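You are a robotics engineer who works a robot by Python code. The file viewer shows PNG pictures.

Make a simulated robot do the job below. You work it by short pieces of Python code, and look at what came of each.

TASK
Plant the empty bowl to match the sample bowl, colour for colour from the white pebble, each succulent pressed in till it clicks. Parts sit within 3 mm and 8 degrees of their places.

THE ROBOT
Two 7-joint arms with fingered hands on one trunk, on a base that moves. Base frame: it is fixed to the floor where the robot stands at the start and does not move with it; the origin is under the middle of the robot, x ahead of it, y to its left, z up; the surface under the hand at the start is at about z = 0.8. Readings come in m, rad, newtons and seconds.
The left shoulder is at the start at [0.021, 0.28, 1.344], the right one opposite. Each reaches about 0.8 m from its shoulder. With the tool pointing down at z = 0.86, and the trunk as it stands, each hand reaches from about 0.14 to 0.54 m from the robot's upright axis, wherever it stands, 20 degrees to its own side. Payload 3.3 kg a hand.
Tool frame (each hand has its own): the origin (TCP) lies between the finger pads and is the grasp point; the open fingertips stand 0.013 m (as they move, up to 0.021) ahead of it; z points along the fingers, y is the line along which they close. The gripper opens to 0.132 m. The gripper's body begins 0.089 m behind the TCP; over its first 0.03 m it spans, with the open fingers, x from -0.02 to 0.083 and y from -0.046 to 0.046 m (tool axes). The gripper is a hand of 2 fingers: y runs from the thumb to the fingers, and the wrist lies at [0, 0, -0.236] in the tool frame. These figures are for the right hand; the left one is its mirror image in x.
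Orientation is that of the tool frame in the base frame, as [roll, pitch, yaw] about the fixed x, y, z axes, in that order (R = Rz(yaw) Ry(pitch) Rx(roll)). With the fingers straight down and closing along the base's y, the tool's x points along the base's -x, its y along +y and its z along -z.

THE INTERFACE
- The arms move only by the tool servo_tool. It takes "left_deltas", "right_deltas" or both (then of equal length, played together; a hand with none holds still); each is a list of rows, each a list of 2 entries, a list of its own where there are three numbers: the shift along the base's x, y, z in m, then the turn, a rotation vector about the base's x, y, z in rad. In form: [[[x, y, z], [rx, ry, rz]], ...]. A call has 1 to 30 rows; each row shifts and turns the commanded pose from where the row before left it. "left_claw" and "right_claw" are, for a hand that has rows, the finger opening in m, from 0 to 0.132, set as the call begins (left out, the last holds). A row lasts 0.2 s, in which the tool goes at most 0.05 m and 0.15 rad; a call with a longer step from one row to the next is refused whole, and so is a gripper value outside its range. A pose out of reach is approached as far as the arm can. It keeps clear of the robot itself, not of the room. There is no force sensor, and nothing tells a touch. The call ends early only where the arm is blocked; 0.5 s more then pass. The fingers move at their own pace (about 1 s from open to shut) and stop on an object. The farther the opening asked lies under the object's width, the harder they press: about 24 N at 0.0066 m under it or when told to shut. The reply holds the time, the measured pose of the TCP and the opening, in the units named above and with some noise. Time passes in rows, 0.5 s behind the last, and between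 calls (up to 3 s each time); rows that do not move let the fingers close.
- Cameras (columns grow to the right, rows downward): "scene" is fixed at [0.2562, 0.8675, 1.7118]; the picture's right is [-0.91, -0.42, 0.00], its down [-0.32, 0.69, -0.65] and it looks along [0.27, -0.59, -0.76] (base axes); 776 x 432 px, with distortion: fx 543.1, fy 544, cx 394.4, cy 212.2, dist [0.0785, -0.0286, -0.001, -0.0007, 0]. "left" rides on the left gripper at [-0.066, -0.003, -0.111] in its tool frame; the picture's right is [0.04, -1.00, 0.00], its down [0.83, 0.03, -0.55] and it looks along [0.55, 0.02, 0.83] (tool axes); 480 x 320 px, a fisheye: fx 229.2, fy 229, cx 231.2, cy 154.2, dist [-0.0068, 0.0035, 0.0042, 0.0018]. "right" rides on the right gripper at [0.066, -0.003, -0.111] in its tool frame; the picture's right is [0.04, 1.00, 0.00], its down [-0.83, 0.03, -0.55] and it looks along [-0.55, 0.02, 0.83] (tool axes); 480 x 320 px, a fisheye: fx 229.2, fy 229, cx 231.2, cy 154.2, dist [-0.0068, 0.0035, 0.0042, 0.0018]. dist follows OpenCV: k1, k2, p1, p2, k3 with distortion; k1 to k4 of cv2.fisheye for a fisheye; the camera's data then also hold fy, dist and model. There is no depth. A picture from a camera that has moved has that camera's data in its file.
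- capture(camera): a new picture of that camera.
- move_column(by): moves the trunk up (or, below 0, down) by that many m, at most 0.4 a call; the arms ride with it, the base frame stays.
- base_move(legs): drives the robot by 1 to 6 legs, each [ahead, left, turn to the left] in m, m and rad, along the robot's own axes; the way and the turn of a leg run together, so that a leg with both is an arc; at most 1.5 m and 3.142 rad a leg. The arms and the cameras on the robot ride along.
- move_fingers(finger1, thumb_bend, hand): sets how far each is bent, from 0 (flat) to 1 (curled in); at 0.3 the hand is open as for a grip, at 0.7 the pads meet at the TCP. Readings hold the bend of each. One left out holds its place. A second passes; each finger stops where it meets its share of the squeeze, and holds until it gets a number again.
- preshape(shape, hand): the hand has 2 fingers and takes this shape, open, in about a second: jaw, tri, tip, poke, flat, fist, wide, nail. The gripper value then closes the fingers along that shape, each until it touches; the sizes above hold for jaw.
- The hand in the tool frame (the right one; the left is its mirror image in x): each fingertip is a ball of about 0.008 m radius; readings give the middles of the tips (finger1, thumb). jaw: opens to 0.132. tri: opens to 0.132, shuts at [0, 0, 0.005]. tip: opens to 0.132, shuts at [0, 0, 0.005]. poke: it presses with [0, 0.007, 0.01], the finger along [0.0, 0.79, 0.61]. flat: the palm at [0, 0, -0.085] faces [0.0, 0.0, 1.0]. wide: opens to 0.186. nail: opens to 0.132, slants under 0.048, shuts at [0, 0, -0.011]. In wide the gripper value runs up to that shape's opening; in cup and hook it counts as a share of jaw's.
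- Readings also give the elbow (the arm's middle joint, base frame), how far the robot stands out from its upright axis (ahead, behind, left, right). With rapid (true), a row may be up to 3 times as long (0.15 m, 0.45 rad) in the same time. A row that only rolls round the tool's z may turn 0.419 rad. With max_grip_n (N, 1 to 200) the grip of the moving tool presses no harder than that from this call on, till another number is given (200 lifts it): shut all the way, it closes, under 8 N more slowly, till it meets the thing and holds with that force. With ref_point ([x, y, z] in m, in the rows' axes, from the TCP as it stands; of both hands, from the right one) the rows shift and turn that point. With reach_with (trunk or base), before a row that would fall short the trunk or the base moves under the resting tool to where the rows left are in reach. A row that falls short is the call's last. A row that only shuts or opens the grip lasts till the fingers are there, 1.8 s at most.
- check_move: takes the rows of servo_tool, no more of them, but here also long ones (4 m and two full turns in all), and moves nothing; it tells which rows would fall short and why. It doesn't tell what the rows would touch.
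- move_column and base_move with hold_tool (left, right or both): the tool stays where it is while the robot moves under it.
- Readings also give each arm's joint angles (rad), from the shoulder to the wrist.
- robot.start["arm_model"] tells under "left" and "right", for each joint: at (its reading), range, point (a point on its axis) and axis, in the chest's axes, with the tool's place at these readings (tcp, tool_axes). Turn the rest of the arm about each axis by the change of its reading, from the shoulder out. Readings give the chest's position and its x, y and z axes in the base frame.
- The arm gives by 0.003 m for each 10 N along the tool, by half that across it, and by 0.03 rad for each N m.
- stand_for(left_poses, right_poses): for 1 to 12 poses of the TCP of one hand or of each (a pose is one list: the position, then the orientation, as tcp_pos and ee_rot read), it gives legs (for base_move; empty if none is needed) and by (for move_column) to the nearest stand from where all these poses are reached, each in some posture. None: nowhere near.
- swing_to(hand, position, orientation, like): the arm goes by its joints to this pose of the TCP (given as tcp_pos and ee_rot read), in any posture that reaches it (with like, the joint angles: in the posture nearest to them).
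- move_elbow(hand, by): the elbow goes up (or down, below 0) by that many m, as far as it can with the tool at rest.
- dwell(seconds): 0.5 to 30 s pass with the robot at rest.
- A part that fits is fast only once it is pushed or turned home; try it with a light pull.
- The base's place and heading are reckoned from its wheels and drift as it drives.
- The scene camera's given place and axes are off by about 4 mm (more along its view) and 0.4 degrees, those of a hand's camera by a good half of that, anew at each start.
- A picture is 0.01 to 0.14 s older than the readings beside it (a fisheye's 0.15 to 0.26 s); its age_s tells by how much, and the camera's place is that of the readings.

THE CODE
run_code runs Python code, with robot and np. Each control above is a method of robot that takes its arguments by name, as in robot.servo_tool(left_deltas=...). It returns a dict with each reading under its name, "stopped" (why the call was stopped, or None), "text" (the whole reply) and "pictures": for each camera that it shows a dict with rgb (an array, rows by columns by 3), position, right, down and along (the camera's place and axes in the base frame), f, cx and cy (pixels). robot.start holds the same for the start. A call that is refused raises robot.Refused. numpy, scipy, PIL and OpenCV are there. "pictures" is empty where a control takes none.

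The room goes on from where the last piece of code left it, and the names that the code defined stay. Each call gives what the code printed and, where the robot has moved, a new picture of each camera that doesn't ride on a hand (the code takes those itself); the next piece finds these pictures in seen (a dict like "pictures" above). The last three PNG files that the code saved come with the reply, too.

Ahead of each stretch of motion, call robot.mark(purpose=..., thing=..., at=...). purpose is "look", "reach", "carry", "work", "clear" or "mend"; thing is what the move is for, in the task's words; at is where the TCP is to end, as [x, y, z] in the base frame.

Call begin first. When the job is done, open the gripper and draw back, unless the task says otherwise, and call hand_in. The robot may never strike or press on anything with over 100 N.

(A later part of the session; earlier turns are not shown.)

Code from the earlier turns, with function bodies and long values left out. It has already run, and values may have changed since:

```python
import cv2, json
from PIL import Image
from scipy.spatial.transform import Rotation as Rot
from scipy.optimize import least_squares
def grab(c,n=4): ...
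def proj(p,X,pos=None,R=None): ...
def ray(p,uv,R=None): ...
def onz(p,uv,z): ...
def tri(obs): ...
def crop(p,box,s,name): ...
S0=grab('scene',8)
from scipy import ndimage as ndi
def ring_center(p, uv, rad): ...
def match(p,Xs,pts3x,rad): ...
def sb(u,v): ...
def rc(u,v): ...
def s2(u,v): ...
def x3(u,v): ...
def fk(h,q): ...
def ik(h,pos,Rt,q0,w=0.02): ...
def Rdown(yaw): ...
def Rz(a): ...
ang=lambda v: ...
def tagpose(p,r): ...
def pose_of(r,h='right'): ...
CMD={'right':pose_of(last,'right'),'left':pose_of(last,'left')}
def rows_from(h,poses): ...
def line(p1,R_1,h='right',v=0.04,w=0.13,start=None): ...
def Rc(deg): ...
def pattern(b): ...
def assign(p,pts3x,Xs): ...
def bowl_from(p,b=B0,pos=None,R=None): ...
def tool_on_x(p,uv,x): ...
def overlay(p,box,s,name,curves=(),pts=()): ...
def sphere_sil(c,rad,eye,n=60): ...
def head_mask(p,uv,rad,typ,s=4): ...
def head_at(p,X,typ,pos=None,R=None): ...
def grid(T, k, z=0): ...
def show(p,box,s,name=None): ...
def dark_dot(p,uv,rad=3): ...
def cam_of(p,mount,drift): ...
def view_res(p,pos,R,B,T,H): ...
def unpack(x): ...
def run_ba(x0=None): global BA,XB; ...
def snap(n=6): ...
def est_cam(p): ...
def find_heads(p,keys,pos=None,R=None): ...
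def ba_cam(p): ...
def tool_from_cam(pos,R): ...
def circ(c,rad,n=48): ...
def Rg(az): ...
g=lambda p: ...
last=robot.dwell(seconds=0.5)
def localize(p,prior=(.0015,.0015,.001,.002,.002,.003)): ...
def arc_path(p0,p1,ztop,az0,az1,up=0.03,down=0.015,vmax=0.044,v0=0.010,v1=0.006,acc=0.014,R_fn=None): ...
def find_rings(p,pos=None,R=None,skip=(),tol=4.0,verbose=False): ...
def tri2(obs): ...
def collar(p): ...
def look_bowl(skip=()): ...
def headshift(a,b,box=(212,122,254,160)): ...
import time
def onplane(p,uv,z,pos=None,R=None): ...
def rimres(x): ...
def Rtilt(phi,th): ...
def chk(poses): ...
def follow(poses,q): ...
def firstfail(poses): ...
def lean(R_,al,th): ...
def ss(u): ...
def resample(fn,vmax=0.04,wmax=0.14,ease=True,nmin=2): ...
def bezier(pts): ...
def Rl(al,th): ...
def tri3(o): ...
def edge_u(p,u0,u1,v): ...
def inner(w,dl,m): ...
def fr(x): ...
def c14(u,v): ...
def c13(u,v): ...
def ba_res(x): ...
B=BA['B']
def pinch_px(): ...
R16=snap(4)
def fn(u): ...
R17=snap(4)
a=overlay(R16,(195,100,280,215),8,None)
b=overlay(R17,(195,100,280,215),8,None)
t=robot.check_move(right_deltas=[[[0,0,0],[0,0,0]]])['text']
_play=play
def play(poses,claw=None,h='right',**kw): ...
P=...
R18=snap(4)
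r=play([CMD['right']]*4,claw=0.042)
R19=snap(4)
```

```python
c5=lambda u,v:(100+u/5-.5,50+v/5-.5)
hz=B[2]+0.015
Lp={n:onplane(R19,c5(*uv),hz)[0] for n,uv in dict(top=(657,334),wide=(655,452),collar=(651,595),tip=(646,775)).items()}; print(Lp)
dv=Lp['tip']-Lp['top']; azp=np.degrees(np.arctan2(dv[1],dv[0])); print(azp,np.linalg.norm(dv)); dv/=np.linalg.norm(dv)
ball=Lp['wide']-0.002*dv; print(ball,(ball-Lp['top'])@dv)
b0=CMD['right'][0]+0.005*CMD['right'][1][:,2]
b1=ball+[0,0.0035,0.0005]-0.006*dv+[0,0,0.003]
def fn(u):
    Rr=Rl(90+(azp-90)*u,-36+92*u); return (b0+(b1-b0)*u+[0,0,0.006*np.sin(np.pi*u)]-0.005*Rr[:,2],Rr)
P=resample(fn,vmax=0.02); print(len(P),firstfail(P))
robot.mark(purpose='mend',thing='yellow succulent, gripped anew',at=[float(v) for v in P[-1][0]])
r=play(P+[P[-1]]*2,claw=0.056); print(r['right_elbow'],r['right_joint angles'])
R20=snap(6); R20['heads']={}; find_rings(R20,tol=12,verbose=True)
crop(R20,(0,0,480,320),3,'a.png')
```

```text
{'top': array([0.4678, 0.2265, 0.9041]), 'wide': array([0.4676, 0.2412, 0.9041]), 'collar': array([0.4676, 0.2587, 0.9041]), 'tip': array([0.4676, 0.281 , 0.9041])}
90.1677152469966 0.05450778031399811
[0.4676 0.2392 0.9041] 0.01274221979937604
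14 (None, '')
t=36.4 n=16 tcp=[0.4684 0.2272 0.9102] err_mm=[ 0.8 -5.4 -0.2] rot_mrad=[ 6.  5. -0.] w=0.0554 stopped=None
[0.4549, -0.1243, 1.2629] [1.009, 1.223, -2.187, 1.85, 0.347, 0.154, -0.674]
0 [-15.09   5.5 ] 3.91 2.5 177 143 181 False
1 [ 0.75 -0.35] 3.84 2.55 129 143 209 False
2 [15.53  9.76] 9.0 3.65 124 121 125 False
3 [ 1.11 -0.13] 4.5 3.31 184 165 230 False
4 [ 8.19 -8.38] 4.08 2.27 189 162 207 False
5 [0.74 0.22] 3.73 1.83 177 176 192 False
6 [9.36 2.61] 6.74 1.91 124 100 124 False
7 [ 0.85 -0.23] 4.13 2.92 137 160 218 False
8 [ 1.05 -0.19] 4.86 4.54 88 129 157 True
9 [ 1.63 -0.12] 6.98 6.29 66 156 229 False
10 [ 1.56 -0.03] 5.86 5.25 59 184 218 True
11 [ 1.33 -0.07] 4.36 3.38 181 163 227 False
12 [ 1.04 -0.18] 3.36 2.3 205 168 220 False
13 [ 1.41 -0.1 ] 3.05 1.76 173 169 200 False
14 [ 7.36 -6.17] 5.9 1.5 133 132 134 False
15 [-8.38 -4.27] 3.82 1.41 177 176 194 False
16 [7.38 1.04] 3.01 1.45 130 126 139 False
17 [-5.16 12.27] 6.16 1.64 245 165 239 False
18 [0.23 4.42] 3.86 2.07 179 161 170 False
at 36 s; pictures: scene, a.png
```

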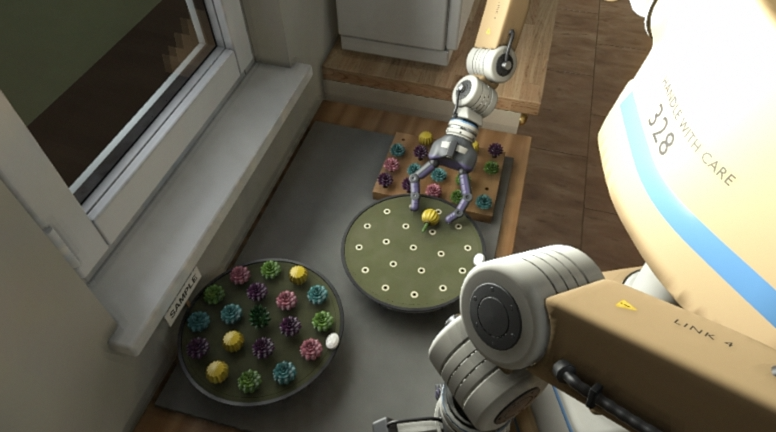

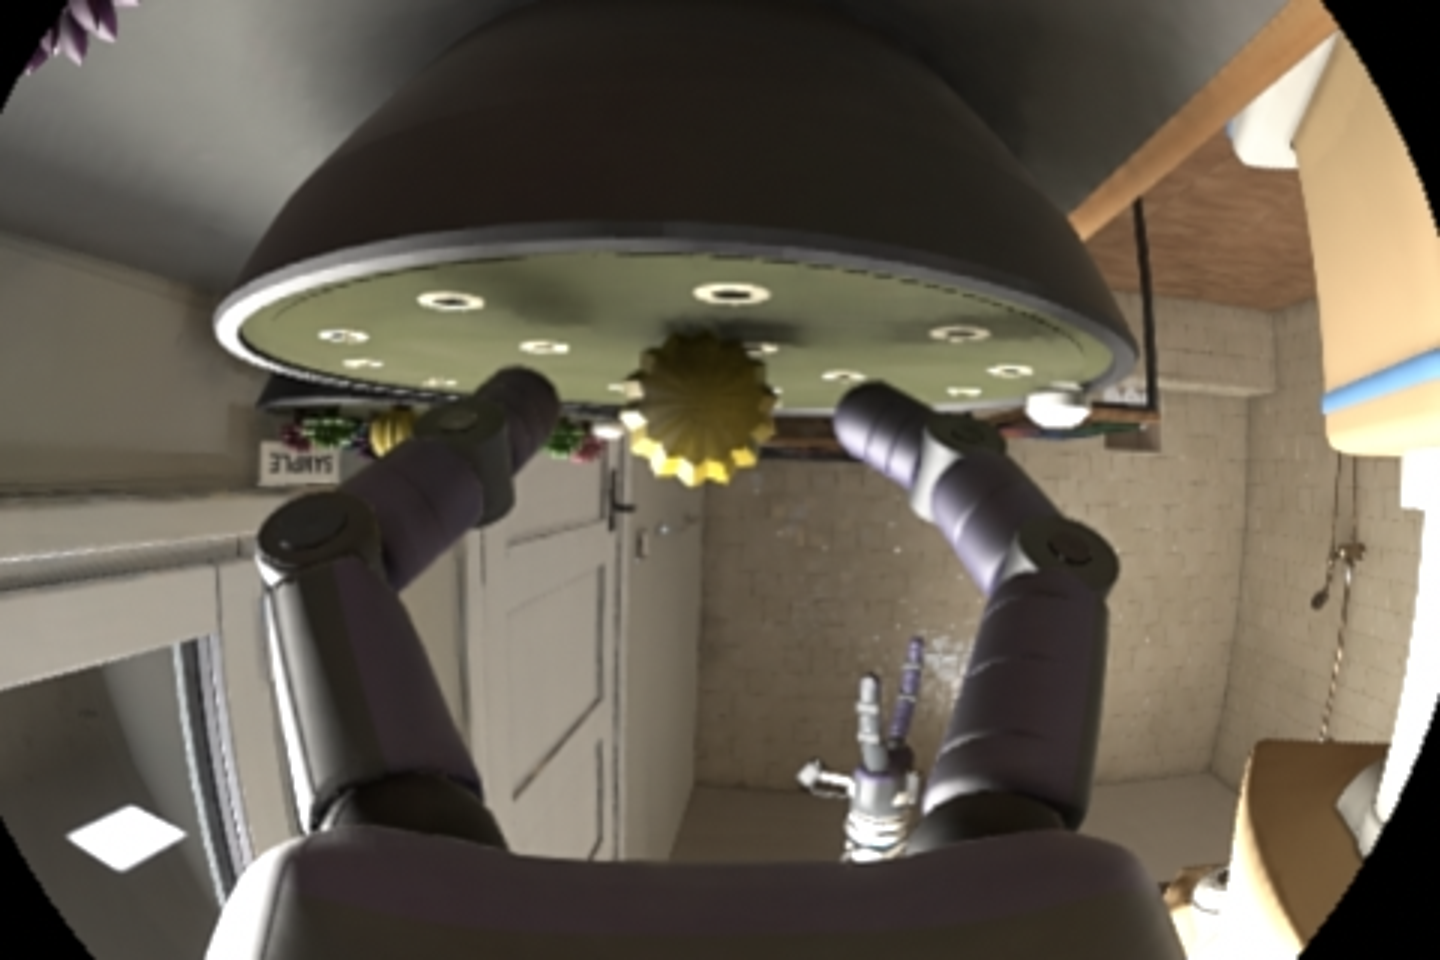

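```python
pos,R=est_cam(R20); pr=proj(R20,pattern(B),pos,R)
R20['rings']={i:ring_center(R20,pr[i]+[1.2,-0.1],rad)[0] for i,rad in [(9,17),(10,15),(8,14),(3,11),(7,10),(11,11)]}
print({i:np.round(v-pr[i],2) for i,v in R20['rings'].items()})
localize(R20); print(R20['tool'],R20['tool']-R20['cmd'][0],np.round(R20['res'],1),Rot.from_matrix(R20['toolR']@R20['cmd'][1].T).as_rotvec())
S20=grab('scene',12); SP,SR=cam_of(S0,BA['mS'],BA['dr'])
axp=np.array([Lp[k] for k in ['top','wide','collar','tip']])
a=overlay(R20,(198,100,268,170),12,None,[],[(proj(R20,axp,R20['pos'],R20['Rw']),(255,0,0)),(pinch_px(),(0,0,255))]);b=overlay(S20,(410,200,445,235),24,None,[],[(proj(S20,axp,SP,SR),(255,0,0))])
Image.fromarray(np.hstack([a,b])).save('a.png')
print((ball-R20['tool'])@R20['toolR'])
```

```text
{9: array([ 1.61, -0.14]), 10: array([ 1.57, -0.05]), 8: array([ 1.08, -0.18]), 3: array([ 1.14, -0.14]), 7: array([ 0.85, -0.23]), 11: array([ 1.34, -0.06])}
[0.4686 0.2271 0.9111] [ 0.001  -0.0055  0.0007] [-0.2  0.2  0.2 -0.4  0.   0.   0.8  0.2 -0.1  0.  -0.7 -0. ] [0.0029 0.0045 0.0002]
[-0.001  0.001  0.014]
at 36 s; pictures: a.png
```

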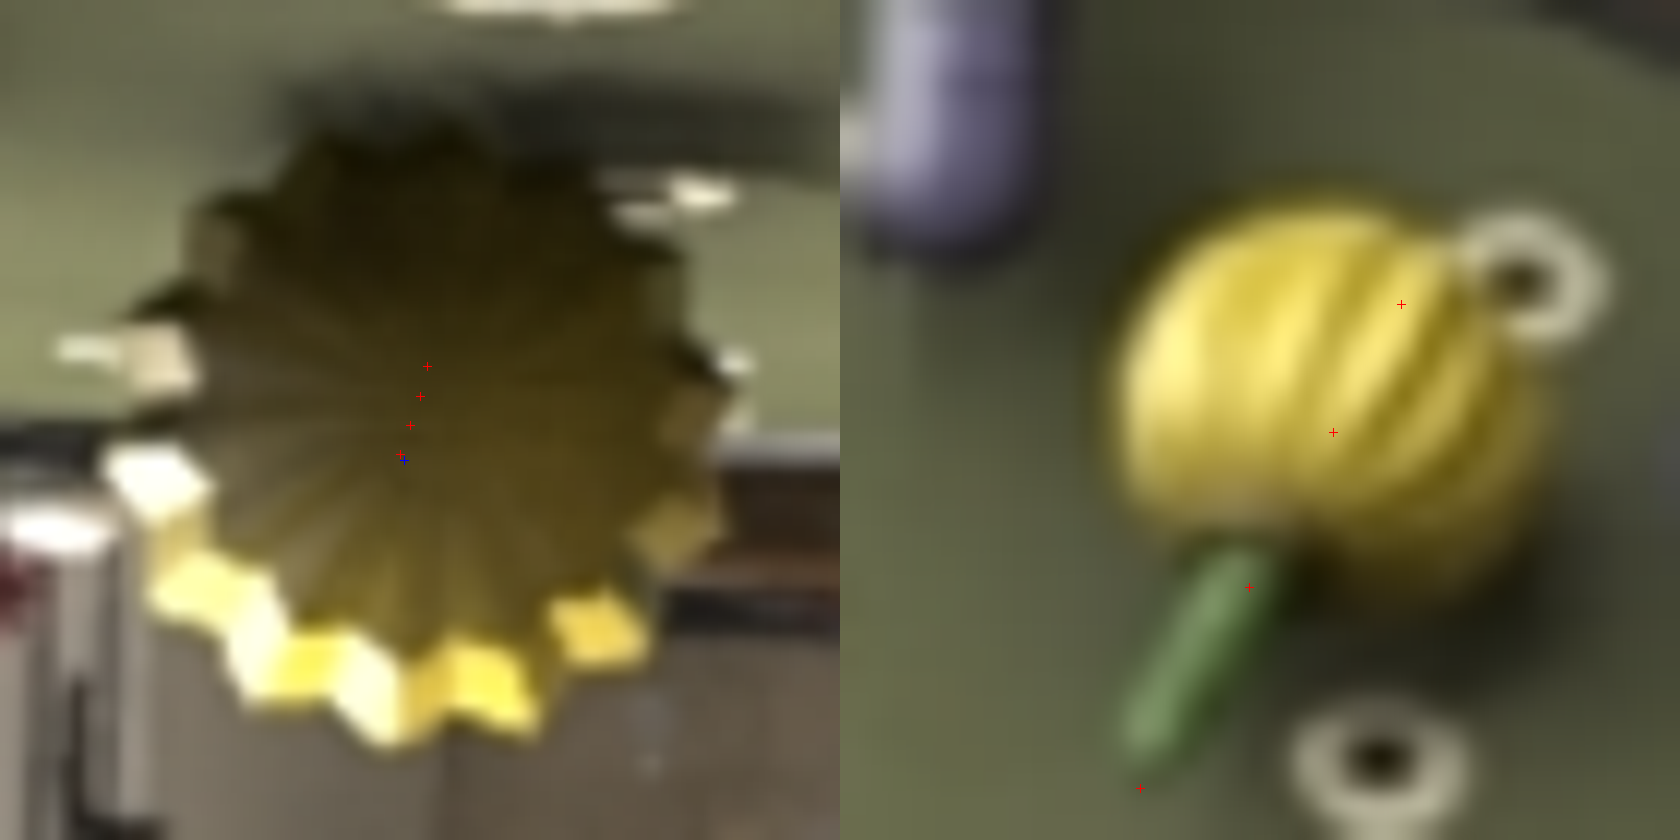

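```python
S20['pos'],S20['Rw']=SP,SR
c20=lambda u,v:(198+u/12-.5,100+v/12-.5); cs=lambda u,v:(410+u/24-.5,200+v/24-.5)
W_,e=tri3([(R19,c5(655,452)),(R20,c20(417,432))]); print('wide',W_,W_[2]-B[2],np.round(e,2))
A_,e=tri3([(R19,c5(657,334)),(R20,c20(425,395))]); print('top',A_,A_[2]-B[2],np.round(e,2))
T_,e=tri3([(R19,c5(646,775)),(S20,cs(298,762))]); print('tip',T_,T_[2]-B[2],np.round(e,2))
dv=T_-A_; print(np.linalg.norm(dv),np.degrees(np.arcsin(dv[2]/np.linalg.norm(dv)))); dv/=np.linalg.norm(dv)
ball=W_-0.002*dv
p0,Rr=CMD['right']; tg=p0+(ball-0.005*R20['toolR'][:,2])-R20['tool']+[0.001,-0.0005,0]
r=play(line(tg,Rr,v=0.006)+[(tg,Rr)],claw=0.044)
r=play([(tg,Rr)]*3,claw=0.0,max_grip_n=15); print(r['right_fingertips'])
R21=snap(6); R21['heads']={}; pos,R=est_cam(R21); pr=proj(R21,pattern(B),pos,R)
R21['rings']={i:ring_center(R21,pr[i]+[1,0],rad)[0] for i,rad in [(9,19),(10,17),(8,15),(3,11),(7,11),(11,12)]}
localize(R21); print(np.round(R21['res'],1),(ball-R21['tool'])@R21['toolR'])
S21=grab('scene',12); axp=np.array([A_,W_,T_])
a=overlay(R21,(198,100,268,170),12,None,[],[(proj(R21,axp,R21['pos'],R21['Rw']),(255,0,0)),(pinch_px(),(0,0,255))]);b=overlay(S21,(410,200,445,235),24,None,[],[(proj(S20,axp,SP,SR),(255,0,0))])
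Image.fromarray(np.hstack([a,b])).save('a.png')
```

```text
wide [0.4677 0.2414 0.906 ] 0.01688634836127989 [[-0.08  0.  ]
 [ 0.07  0.  ]]
top [0.4678 0.2268 0.9054] 0.01634746518805008 [[-0.04  0.  ]
 [ 0.04  0.  ]]
tip [0.4679 0.2806 0.9067] 0.01763585609901641 [[-0.36  0.1 ]
 [ 0.12  0.02]]
0.0538251255855422 1.3715975921631012
t=37.0 n=3 tcp=[0.4693 0.2352 0.9085] err_mm=[ 1.6 -5.1  0.5] rot_mrad=[ 6.  5. -0.] w=0.044 stopped=None
t=38.5 n=3 tcp=[0.4693 0.2349 0.9084] err_mm=[ 1.6 -5.4  0.4] rot_mrad=[ 6.  5. -0.] w=0.0301 stopped=None
[[0.0, 0.0227, 0.005], [0.0001, -0.0218, 0.0044]]
[  0.9   1.   -0.2  -0.2 -42.6  -4.7   0.9  -0.5   1.    1.6  -1.    0.2] [-0.0003  0.0012  0.0044]
at 39 s; pictures: scene, a.png
```

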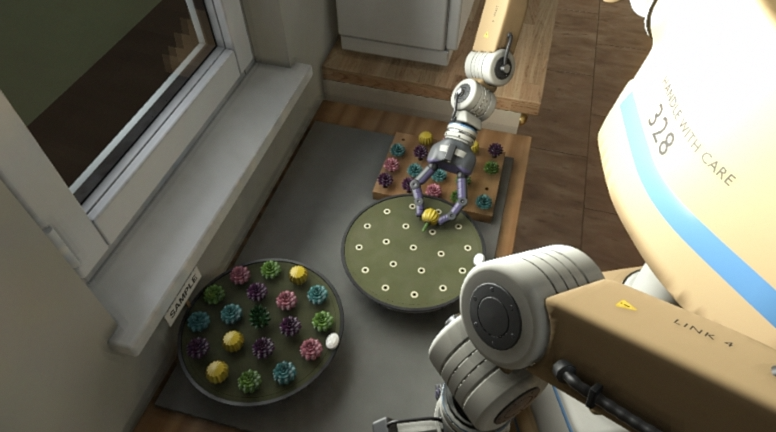

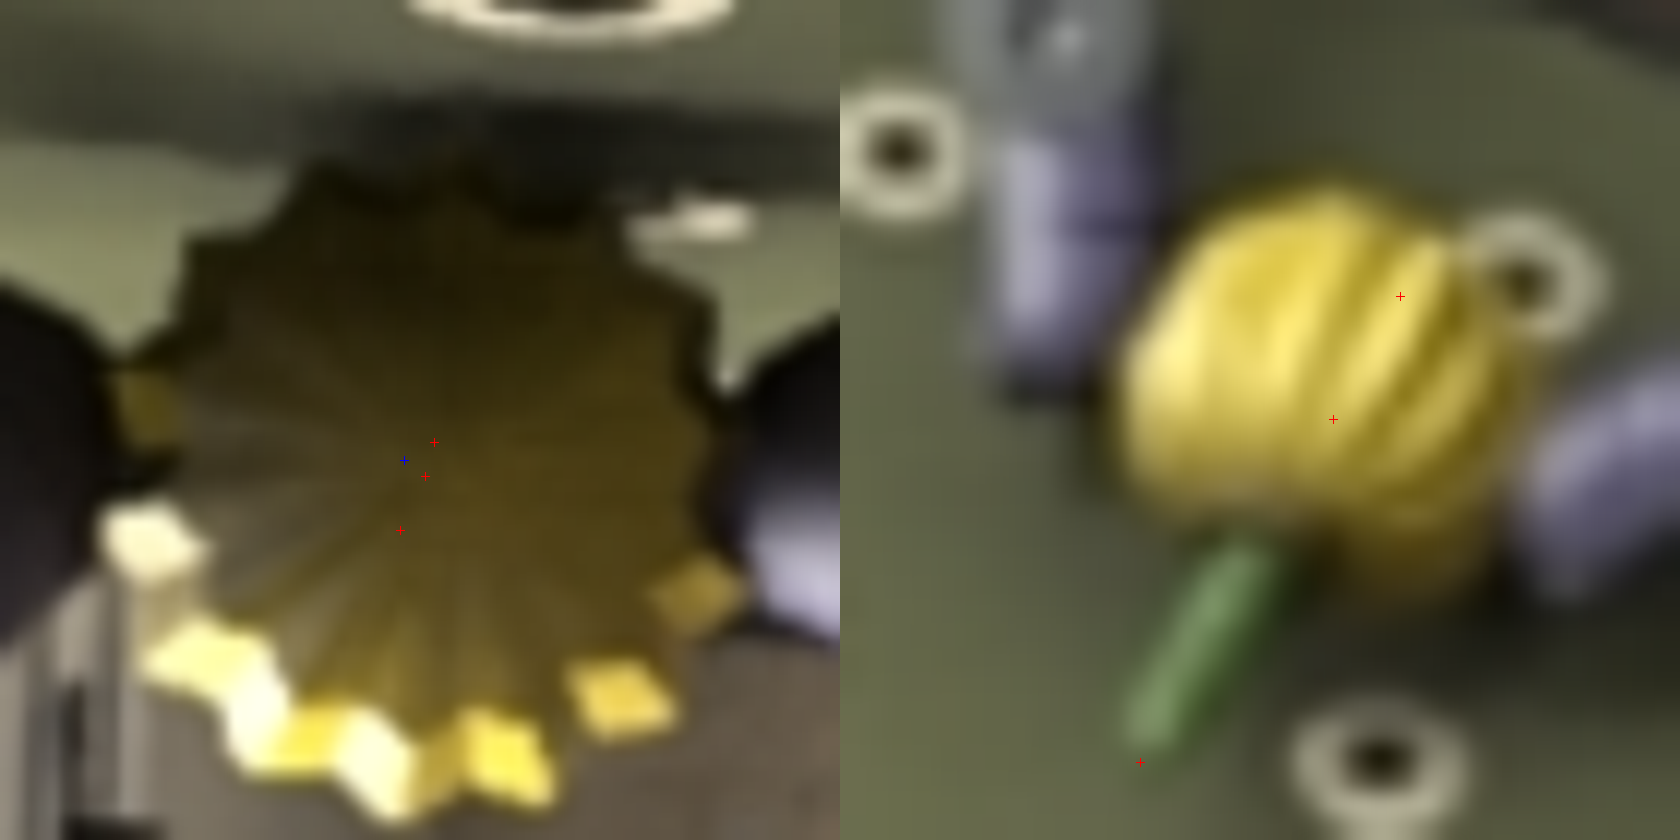

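```python
R21['rings'].pop(8); localize(R21)
T2=T_+[0,0,0.0007]; dv=(T2-A_)/np.linalg.norm(T2-A_)
tl=lambda X:(X-R21['tool'])@R21['toolR']
tipT,topT,axT=tl(T2),tl(A_),dv@R21['toolR']; HOLD=topT+0.031*axT; print(tipT,topT,axT,HOLD)
sock=pattern(B)[9]
ax=np.cross(dv,[0,0,-1]); ang_=np.arctan2(np.linalg.norm(ax),-dv[2]); rv=ax/np.linalg.norm(ax)*ang_; print(np.degrees(rv))
p0,R_0=CMD['right']; R_1=Rot.from_rotvec(rv).as_matrix()@R_0
Ract=Rot.from_rotvec(rv).as_matrix()@R21['toolR']
p1=sock+[0,0,0.009]-Ract@tipT+[-0.0003,0.0047,-0.0003]
bz=bezier([p0,p0+[0,0,0.055],p1+[0,0,0.02],p1])
fn=lambda u:(bz(u),Rot.from_rotvec(rv*ss((u-0.08)/0.84)).as_matrix()@R_0)
P=resample(fn,vmax=0.02); print(len(P),[round(float((p+Rr@tipT)[2]-B[2]),3) for p,Rr in P])
print(firstfail(P),firstfail(P+[(p1-[0,0,z],R_1) for z in (0.012,0.024,0.037)]))
robot.mark(purpose='carry',thing='yellow succulent',at=[float(v) for v in p1-[0,0,0.031]])
if firstfail(P+[(p1-[0,0,z],R_1) for z in (0.012,0.024,0.037)])[0] is None:
    r=play(P+[P[-1]]*2)
    R22=look_bowl(); L22=tagpose(grab('left',16),last); L22['frame']='B'
    print('tip-sock',R22['tool']+R22['toolR']@tipT-sock,'axis',R22['toolR']@axT,headshift(R21,R22))
    crop(R22,(100,50,380,260),5,'a.png'); crop(L22,(410,100,480,160),14,'c.png')
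```

```text
[-0.0247  0.0008  0.0378] [ 0.0071  0.001  -0.0056] [-0.5907 -0.0044  0.8068] [-0.0112  0.0009  0.0194]
[-92.1162   0.095    0.    ]
15 [0.027, 0.039, 0.042, 0.041, 0.039, 0.036, 0.033, 0.03, 0.027, 0.025, 0.023, 0.02, 0.018, 0.015, 0.009]
(None, '') (None, '')
t=42.7 n=17 tcp=[0.4656 0.2092 0.9435] err_mm=[ 1.2 -6.   0.6] rot_mrad=[ 4.  7. -0.] w=0.03 stopped=None
rings [0, 1, 2, 3] rms 0.2 tool-cmd [ 0.8 -2.5  0.6] collar-sock [ 0.3  2.2 32.1]
tip-sock [0.0002 0.0022 0.0093] axis [-0.0063  0.0009 -1.    ] (array([  1.33, -12.23]), 0.29)
at 43 s; pictures: scene, a.png, c.png
```

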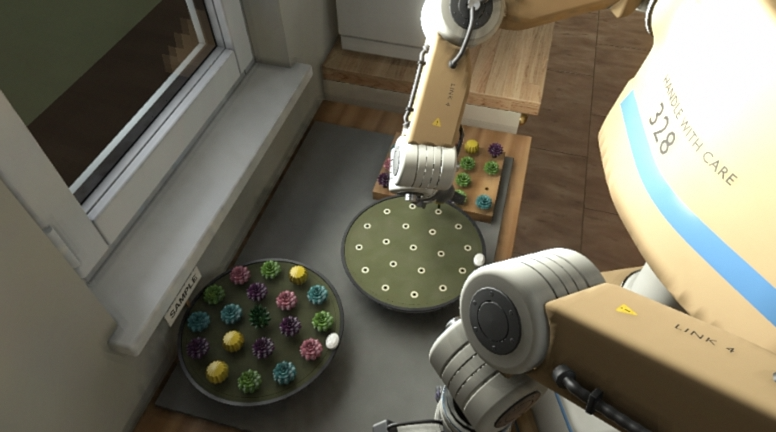

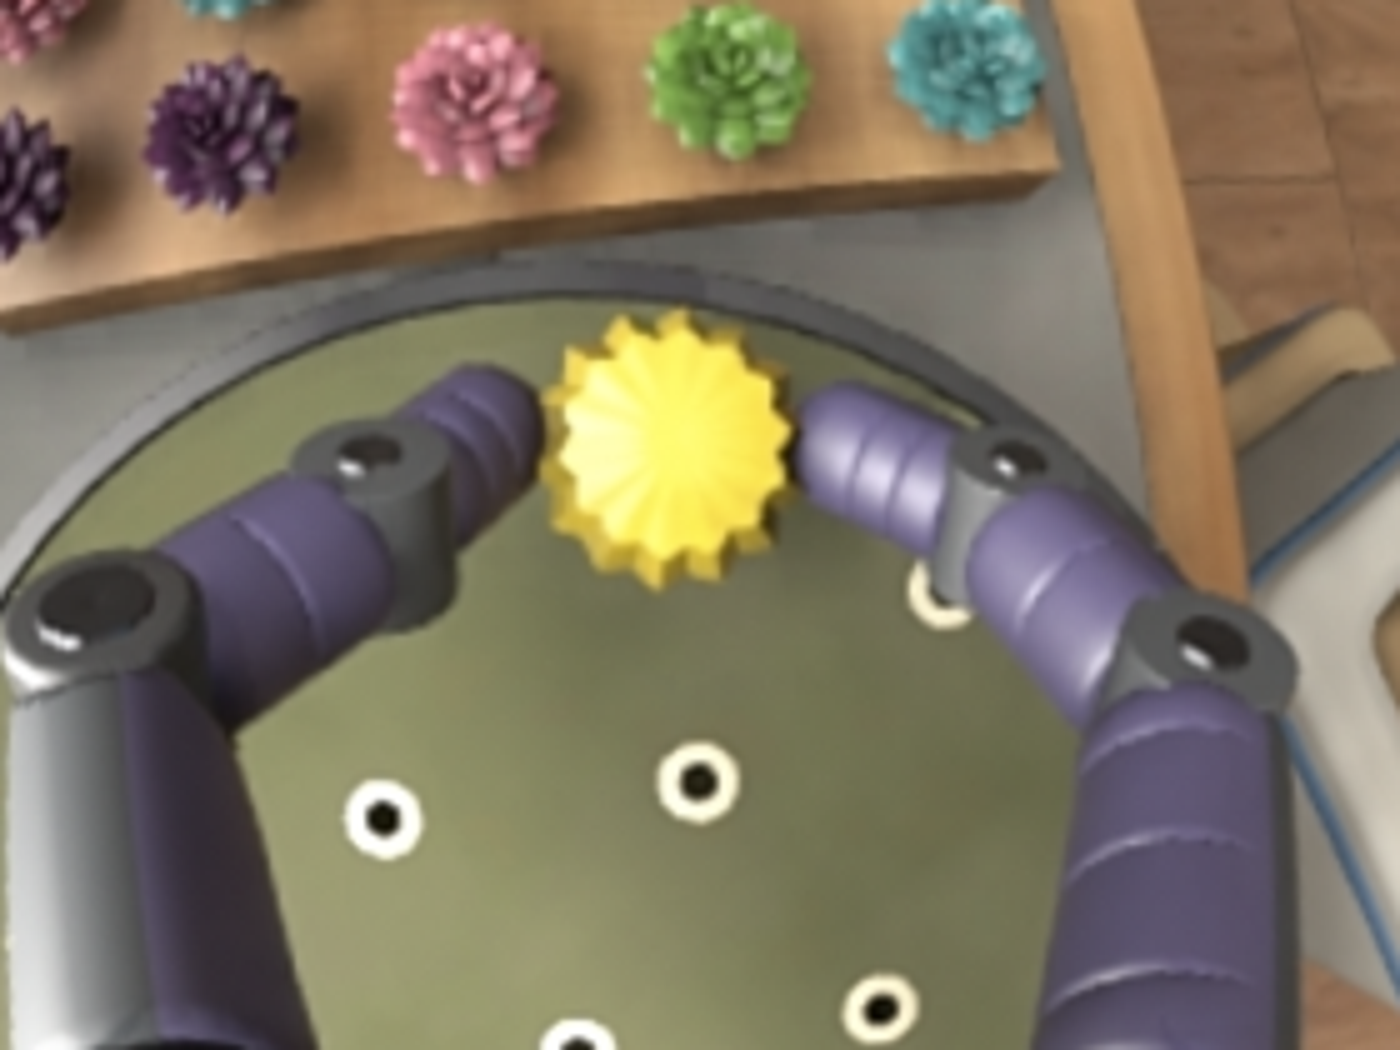

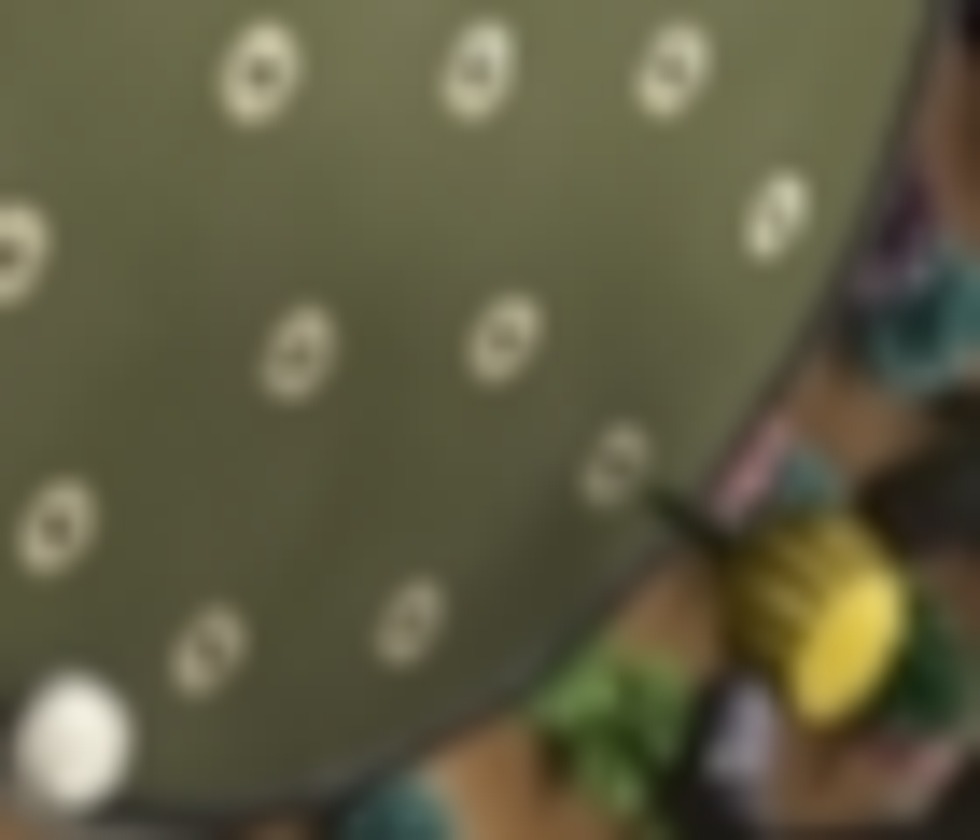

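```python
find_heads(R22,[(0,3),(1,3),(2,3),(3,3),(4,3)],R22['pos'],R22['Rw']); localize(R22); print(np.round(R22['res'],1),R22['tool']-R22['cmd'][0],R22['tool']+R22['toolR']@tipT-sock)
def loc_left(p):
    pos0,R_0=cam_of(p,BA['mL'],BA['dr']); find_rings(p,pos0,R_0,tol=3)
    pr=proj(p,pattern(B),pos0,R_0)
    f=lambda v:np.r_[v/[.0015,.0015,.001,.002,.002,.003],view_res(p,pos0+v[:3],Rot.from_rotvec(v[3:]).as_matrix()@R_0,BA['B'],BA['T'],BA['H'])]
    s=least_squares(f,np.zeros(6),x_scale=1e-3,loss='soft_l1'); p['pos']=pos0+s.x[:3]; p['Rw']=Rot.from_rotvec(s.x[3:]).as_matrix()@R_0; print(list(p['rings']))
loc_left(L22)
W=lambda X,p=R22:p['tool']+p['toolR']@X
obj=np.array([W(topT),W(topT+0.0146*axT),W(HOLD),W(tipT)]); axs=np.array([sock+[0,0,z] for z in (0,0.01,0.02,0.03,0.048,0.063)])
a=overlay(R22,(198,100,268,170),12,None,[],[(proj(R22,obj,R22['pos'],R22['Rw']),(255,0,0)),(proj(R22,axs,R22['pos'],R22['Rw']),(0,0,255))])
b=overlay(L22,(445,122,480,157),24,None,[],[(proj(L22,obj,L22['pos'],L22['Rw']),(255,0,0)),(proj(L22,axs,L22['pos'],L22['Rw']),(0,255,255))])
Image.fromarray(np.hstack([a,b])).save('a.png')
```

```text
[-0.3 -0.1 -0.1 -0.   0.4  0.2  0.2  0.   0.1  0.2  0.2 -0.2 -0.5 -0.5 -0.8  0.1 -0.4  0. ] [ 0.0008 -0.0025  0.0008] [0.0002 0.0022 0.0095]
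[5, 6, 13, 14, 15, 16, 17, 18]
at 43 s; pictures: a.png
```

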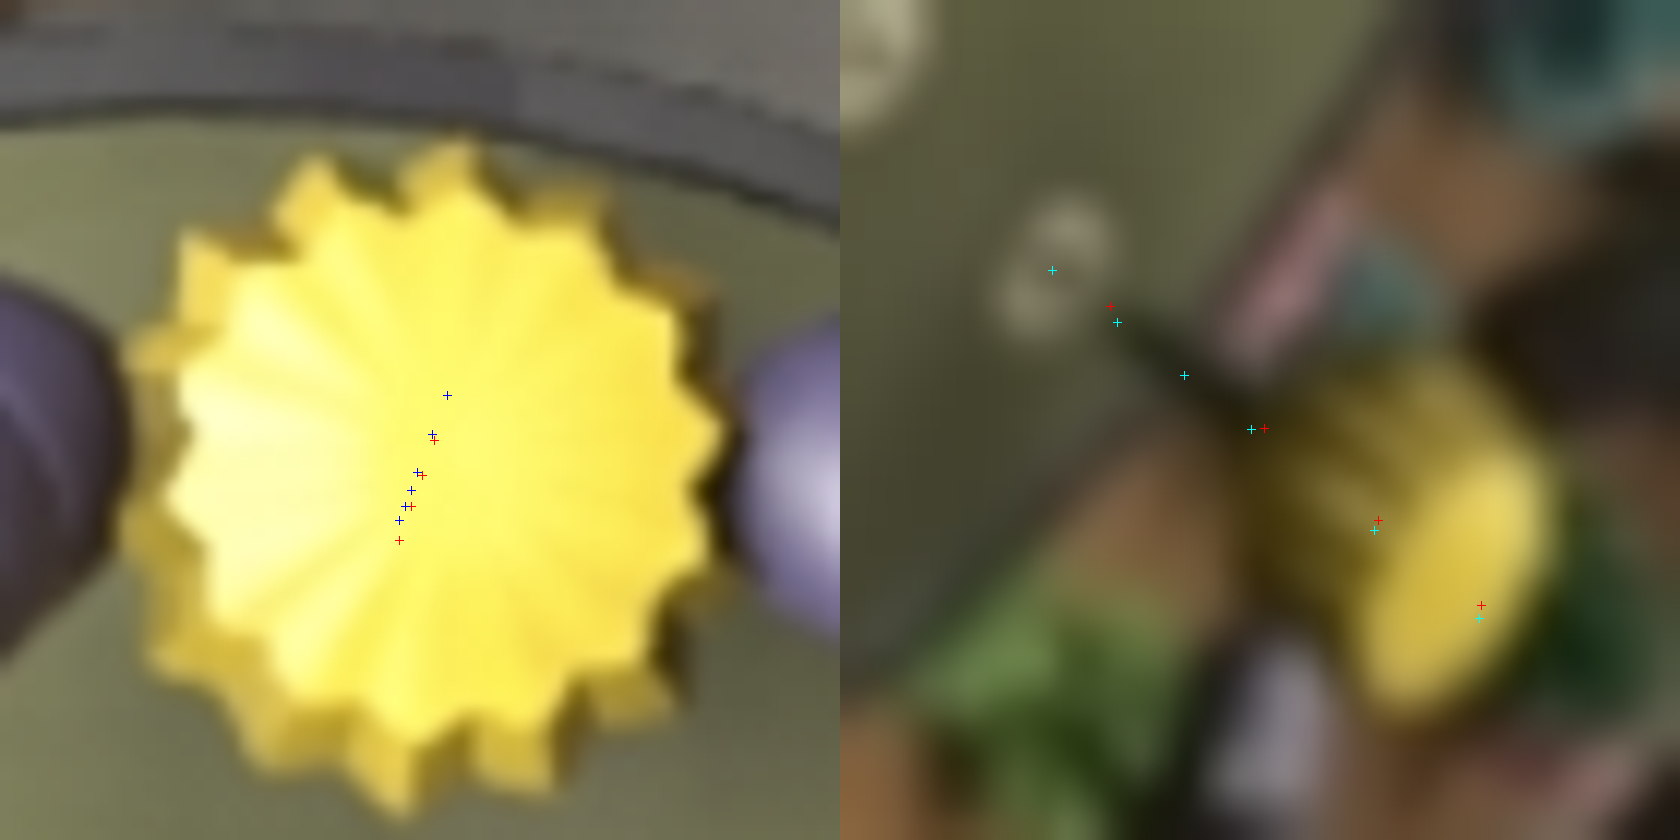

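```python
p0,Rr=CMD['right']; c=p0+[0.0002,-0.0024,0]
P=[(c+[0,0,-0.002],Rr),(c+[0,0,-0.006],Rr),(c+[0,0,-0.011],Rr),(c+[0,0,-0.016],Rr),(c+[0,0,-0.019],Rr),(c+[0,0,-0.019],Rr)]
r=play(P)
R23=look_bowl(); print(headshift(R22,R23)); L23=grab('left',12)
a=overlay(R23,(198,100,268,170),12,None); b=overlay(L23,(445,122,480,157),24,None)
Image.fromarray(np.hstack([a,b])).save('a.png')
```

```text
t=44.3 n=6 tcp=[0.4655 0.2066 0.9253] err_mm=[ 0.9 -6.2  1.4] rot_mrad=[4. 8. 2.] w=0.0276 stopped=None
rings [0, 1, 2, 3, 12] rms 0.42 tool-cmd [ 0.  -4.   0.9] collar-sock [-0.2 -1.7 13.4]
(array([-0.07, -0.54]), 0.89)
at 44 s; pictures: scene, a.png
```

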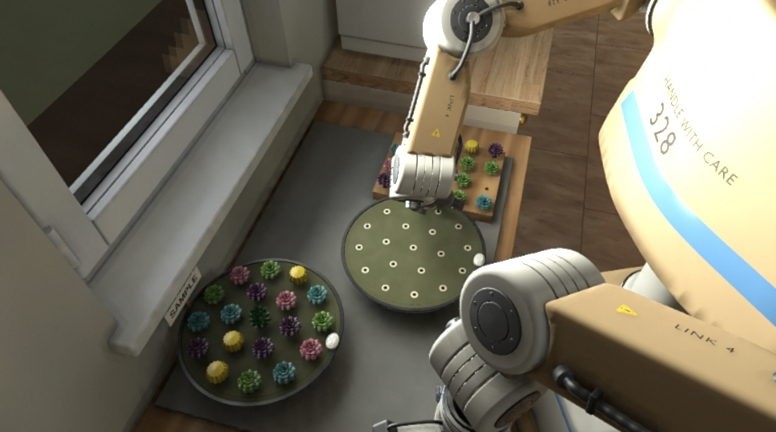

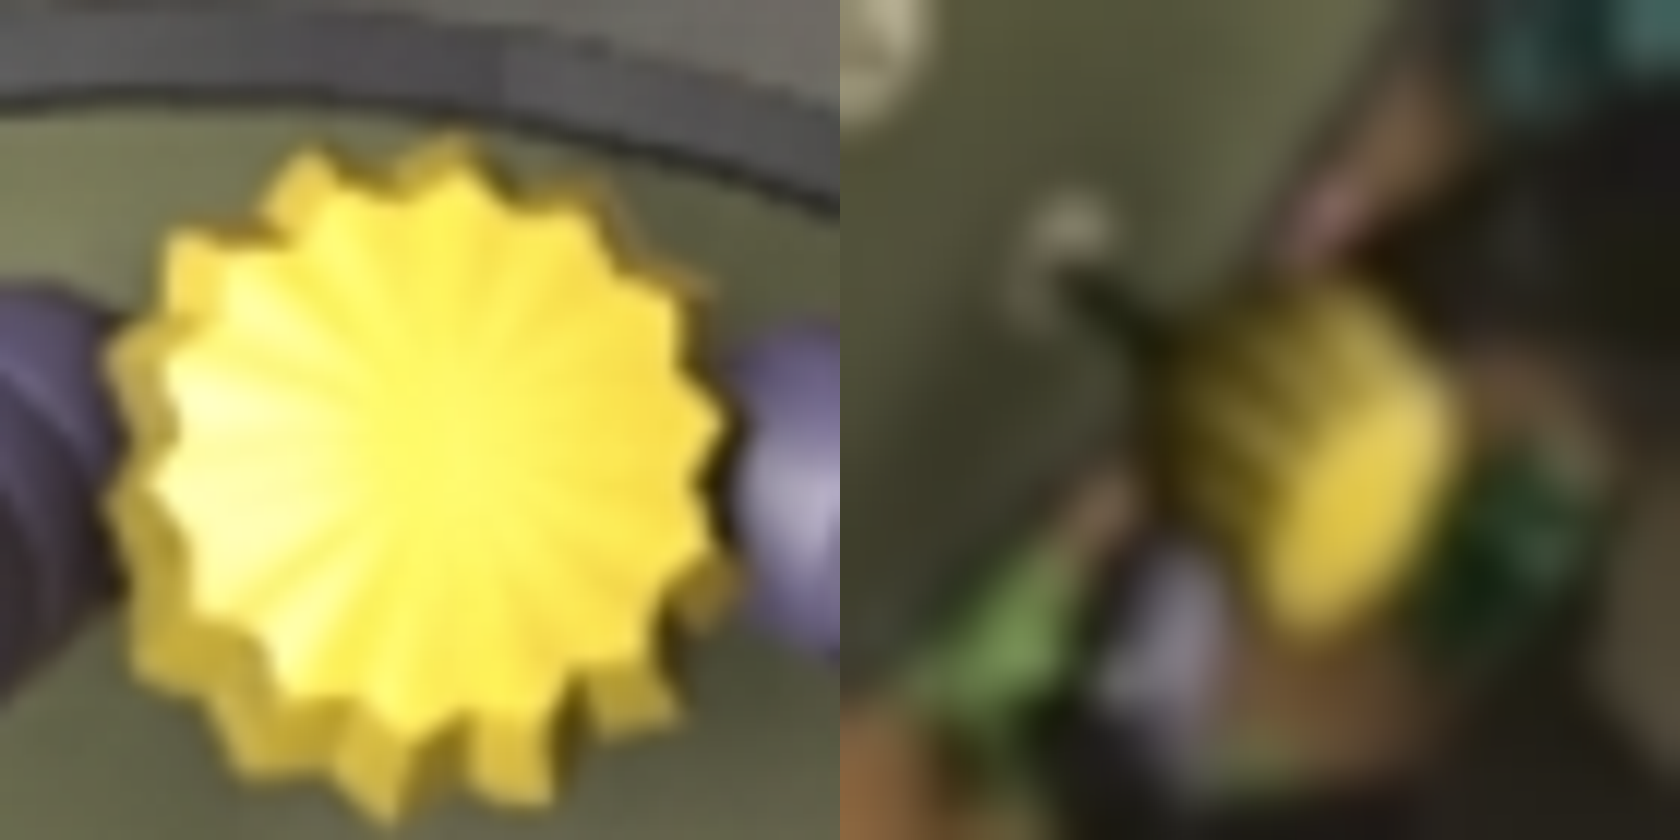

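```python
def simreg(a,b,c,rad,mode='sat'):
    # similarity fit of head region from picture a to picture b
    def F(p):
        f=p['f32']; g=np.log(f.mean(2)+10).astype(np.float32)
        return cv2.GaussianBlur(g,(0,0),0.7)-cv2.GaussianBlur(g,(0,0),5)
    A,B_=F(a),F(b); g=np.arange(-rad,rad+.1,.5); X,Y=np.meshgrid(g,g); m=np.hypot(X,Y)<rad; X,Y=X[m],Y[m]
    sm=lambda I,x,y:ndi.map_coordinates(I,[y,x],order=3,prefilter=True)
    A=A[int(c[1])-60:int(c[1])+60,int(c[0])-60:int(c[0])+60];B_=B_[int(c[1])-60:int(c[1])+60,int(c[0])-60:int(c[0])+60]; cc=np.array(c)-[int(c[0])-60,int(c[1])-60]
    t=sm(A,cc[0]+X,cc[1]+Y); t=(t-t.mean())/t.std()
    def f(x):
        s=1+x[2]; u=sm(B_,cc[0]+x[0]+s*(X-x[3]*Y),cc[1]+x[1]+s*(Y+x[3]*X)); return (u-u.mean())/u.std()-t
    d0=headshift(a,b)[0]
    s=least_squares(f,[d0[0],d0[1],0,0],x_scale=[1,1,.03,.03],diff_step=None); return s.x,1-np.mean(s.fun**2)/2
print(simreg(R22,R23,(233.5,138),26))
L23=tagpose(L23,last); L23['frame']='B'; loc_left(L23)
ax9=np.array([sock+[0,0,z] for z in (0,0.01,0.02,0.03,0.04,0.05)])
a=overlay(R23,(198,100,268,170),12,None,[],[(proj(R23,ax9,R23['pos'],R23['Rw']),(0,0,255))]); b=overlay(L23,(445,122,480,157),24,None,[],[(proj(L23,ax9,L23['pos'],L23['Rw']),(0,255,255))])
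Image.fromarray(np.hstack([a,b])).save('a.png')
cL=lambda u,v:(445+u/24-.5,122+v/24-.5)
for p,l,ur,ul in [(R22,L22,(443,455),(612,585)),(R23,L23,(432,452),(518,512))]:
    X,e=tri3([(p,c20(*ur)),(l,cL(*ul))]); print(X-sock,np.round(e,2))
print(last['right_fingertips'],last['right_bend'])
```

```text
(array([-0.4605, -0.686 ,  0.0219, -0.0006]), np.float32(0.9690236))
[5, 6, 14, 15, 16, 17]
[0.     0.0024 0.0596] [[-0.14  0.04]
 [-0.02  0.03]]
[ 0.0002 -0.0012  0.0445] [[-0.08  0.02]
 [-0.01  0.02]]
[[0.0004, 0.0198, 0.0031], [0.0, -0.0188, 0.0038]] [0.63, 0.63]
at 44 s; pictures: a.png
```

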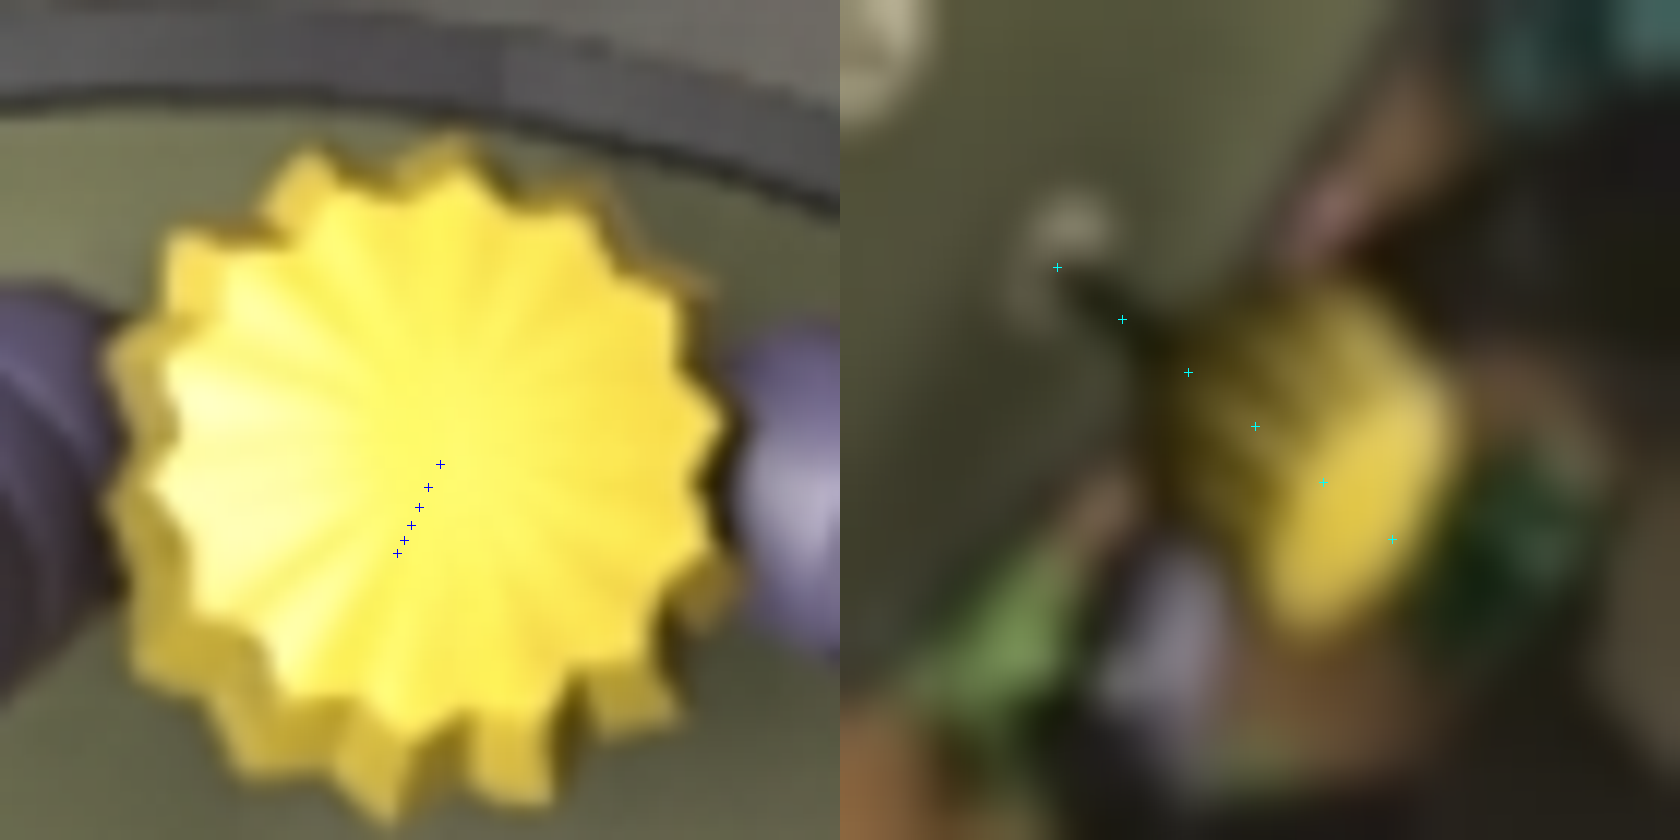

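```python
p0,Rr=CMD['right']; c=p0+[-0.0001,0.0013,0]
P=[(c+[0,0,-0.001],Rr),(c+[0,0,-0.004],Rr),(c+[0,0,-0.008],Rr),(c+[0,0,-0.010],Rr),(c+[0,0,-0.010],Rr)]
r=play(P); print(last['right_fingertips'],last['right_bend'])
R24=look_bowl(); print(simreg(R22,R24,(233.5,138),26)); L24=grab('left',12)
a=overlay(R24,(198,100,268,170),12,None,[],[(proj(R24,ax9,R24['pos'],R24['Rw']),(0,0,255))]); b=overlay(L24,(445,122,480,157),24,None,[],[(proj(L23,ax9,L23['pos'],L23['Rw']),(0,255,255))])
Image.fromarray(np.hstack([a,b])).save('a.png')
```

```text
t=45.5 n=5 tcp=[0.4647 0.2092 0.915 ] err_mm=[ 0.2 -4.9  1.1] rot_mrad=[4. 8. 2.] w=0.0268 stopped=None
[[0.0004, 0.0198, 0.0031], [0.0, -0.0188, 0.0038]] [0.63, 0.63]
rings [0, 1, 2, 3, 12] rms 0.45 tool-cmd [ 0.4 -4.1  1.8] collar-sock [-0.  -0.5  4.3]
(array([-1.0091, -0.611 ,  0.018 ,  0.0118]), np.float32(0.9689197))
at 45 s; pictures: scene, a.png
```

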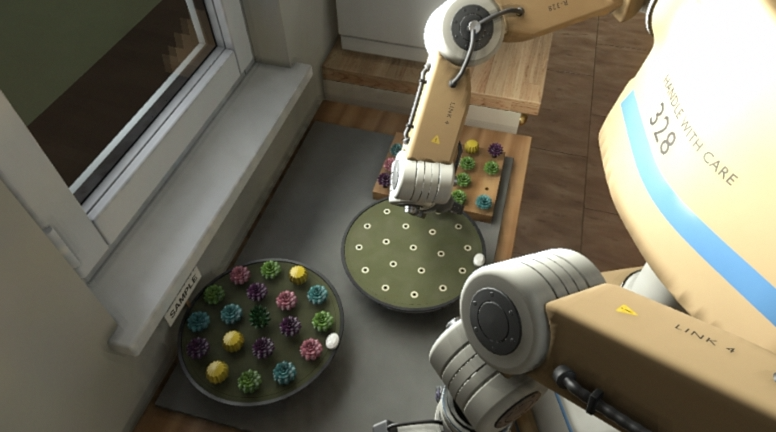

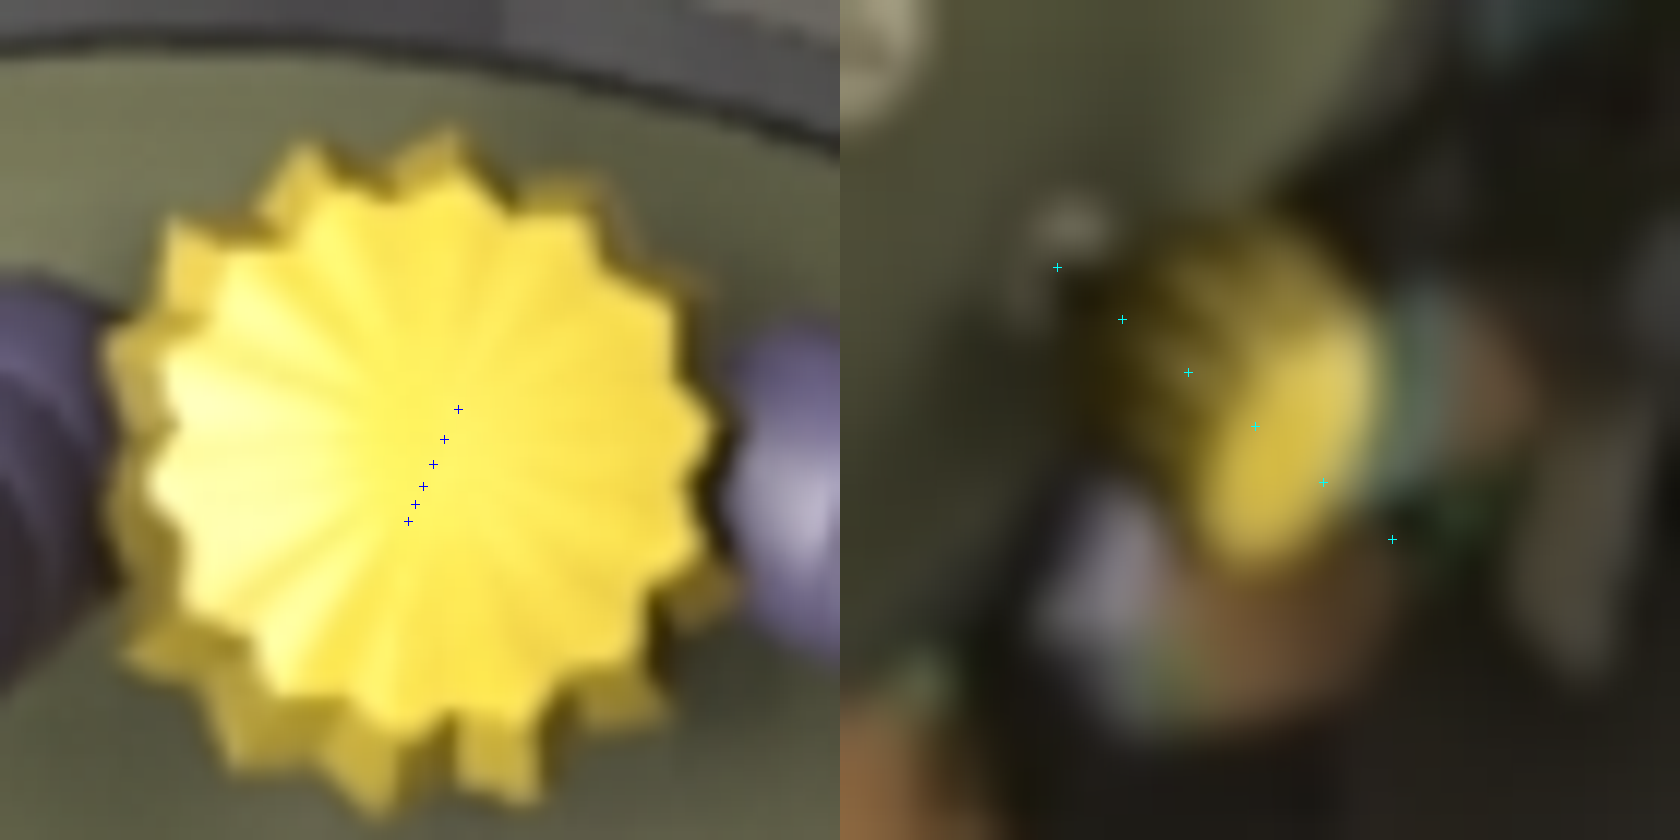

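```python
robot.mark(purpose='mend',thing='yellow succulent, upright grip for pressing',at=[float(sock[0]),float(sock[1]),0.925])
r=play([CMD['right']]*2,claw=0.052)
R25=look_bowl(); print(simreg(R24,R25,(233.5,138),26)); L25=grab('left',12)
a=overlay(R25,(198,100,268,170),12,None,[],[(proj(R25,ax9,R25['pos'],R25['Rw']),(0,0,255))]); b=overlay(L25,(445,122,480,157),24,None,[],[(proj(L23,ax9,L23['pos'],L23['Rw']),(0,255,255))])
Image.fromarray(np.hstack([a,b])).save('a.png')
p0,R_0=CMD['right']; b0=p0+0.005*R_0[:,2]
R_1=Rg(180); b1=sock+[0,0.0035,0.034]; rv=Rot.from_matrix(R_1@R_0.T).as_rotvec()
def fn(u):
    Rr=Rot.from_rotvec(rv*u).as_matrix()@R_0; return (b0+(b1-b0)*u-0.005*Rr[:,2],Rr)
P=resample(fn,vmax=0.02); r=play(P+[P[-1]]*2)
R26=look_bowl(); L26=grab('left',12); S26=grab('scene',12)
a=overlay(R26,(198,85,268,155),12,None,[],[(proj(R26,ax9,R26['pos'],R26['Rw']),(0,0,255))]); b=overlay(L26,(445,122,480,157),24,None,[],[(proj(L23,ax9,L23['pos'],L23['Rw']),(0,255,255))])
Image.fromarray(np.hstack([a,b])).save('b.png')
```

```text
t=46.8 n=2 tcp=[0.4669 0.209  0.9158] err_mm=[ 2.4 -5.1  1.9] rot_mrad=[4. 6. 3.] w=0.0517 stopped=None
rings [0, 1, 2, 3] rms 0.22 tool-cmd [ 1.3 -4.   0.7] collar-sock [ 1.  -0.4  3.2]
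(array([ 1.7855,  0.5374, -0.0298, -0.0537]), np.float32(0.9363552))
t=49.5 n=9 tcp=[0.4655 0.207  0.9282] err_mm=[ 1.8 -4.5  0.1] rot_mrad=[ 4.  5. -1.] w=0.0517 stopped=None
rings [0, 1, 2, 3, 4, 5, 6, 14, 15, 16, 17, 18] rms 0.29 tool-cmd [ 2.1 -4.4  1. ] collar-sock [ 1.1 10.3 20.6]
at 49 s; pictures: scene, a.png, b.png
```

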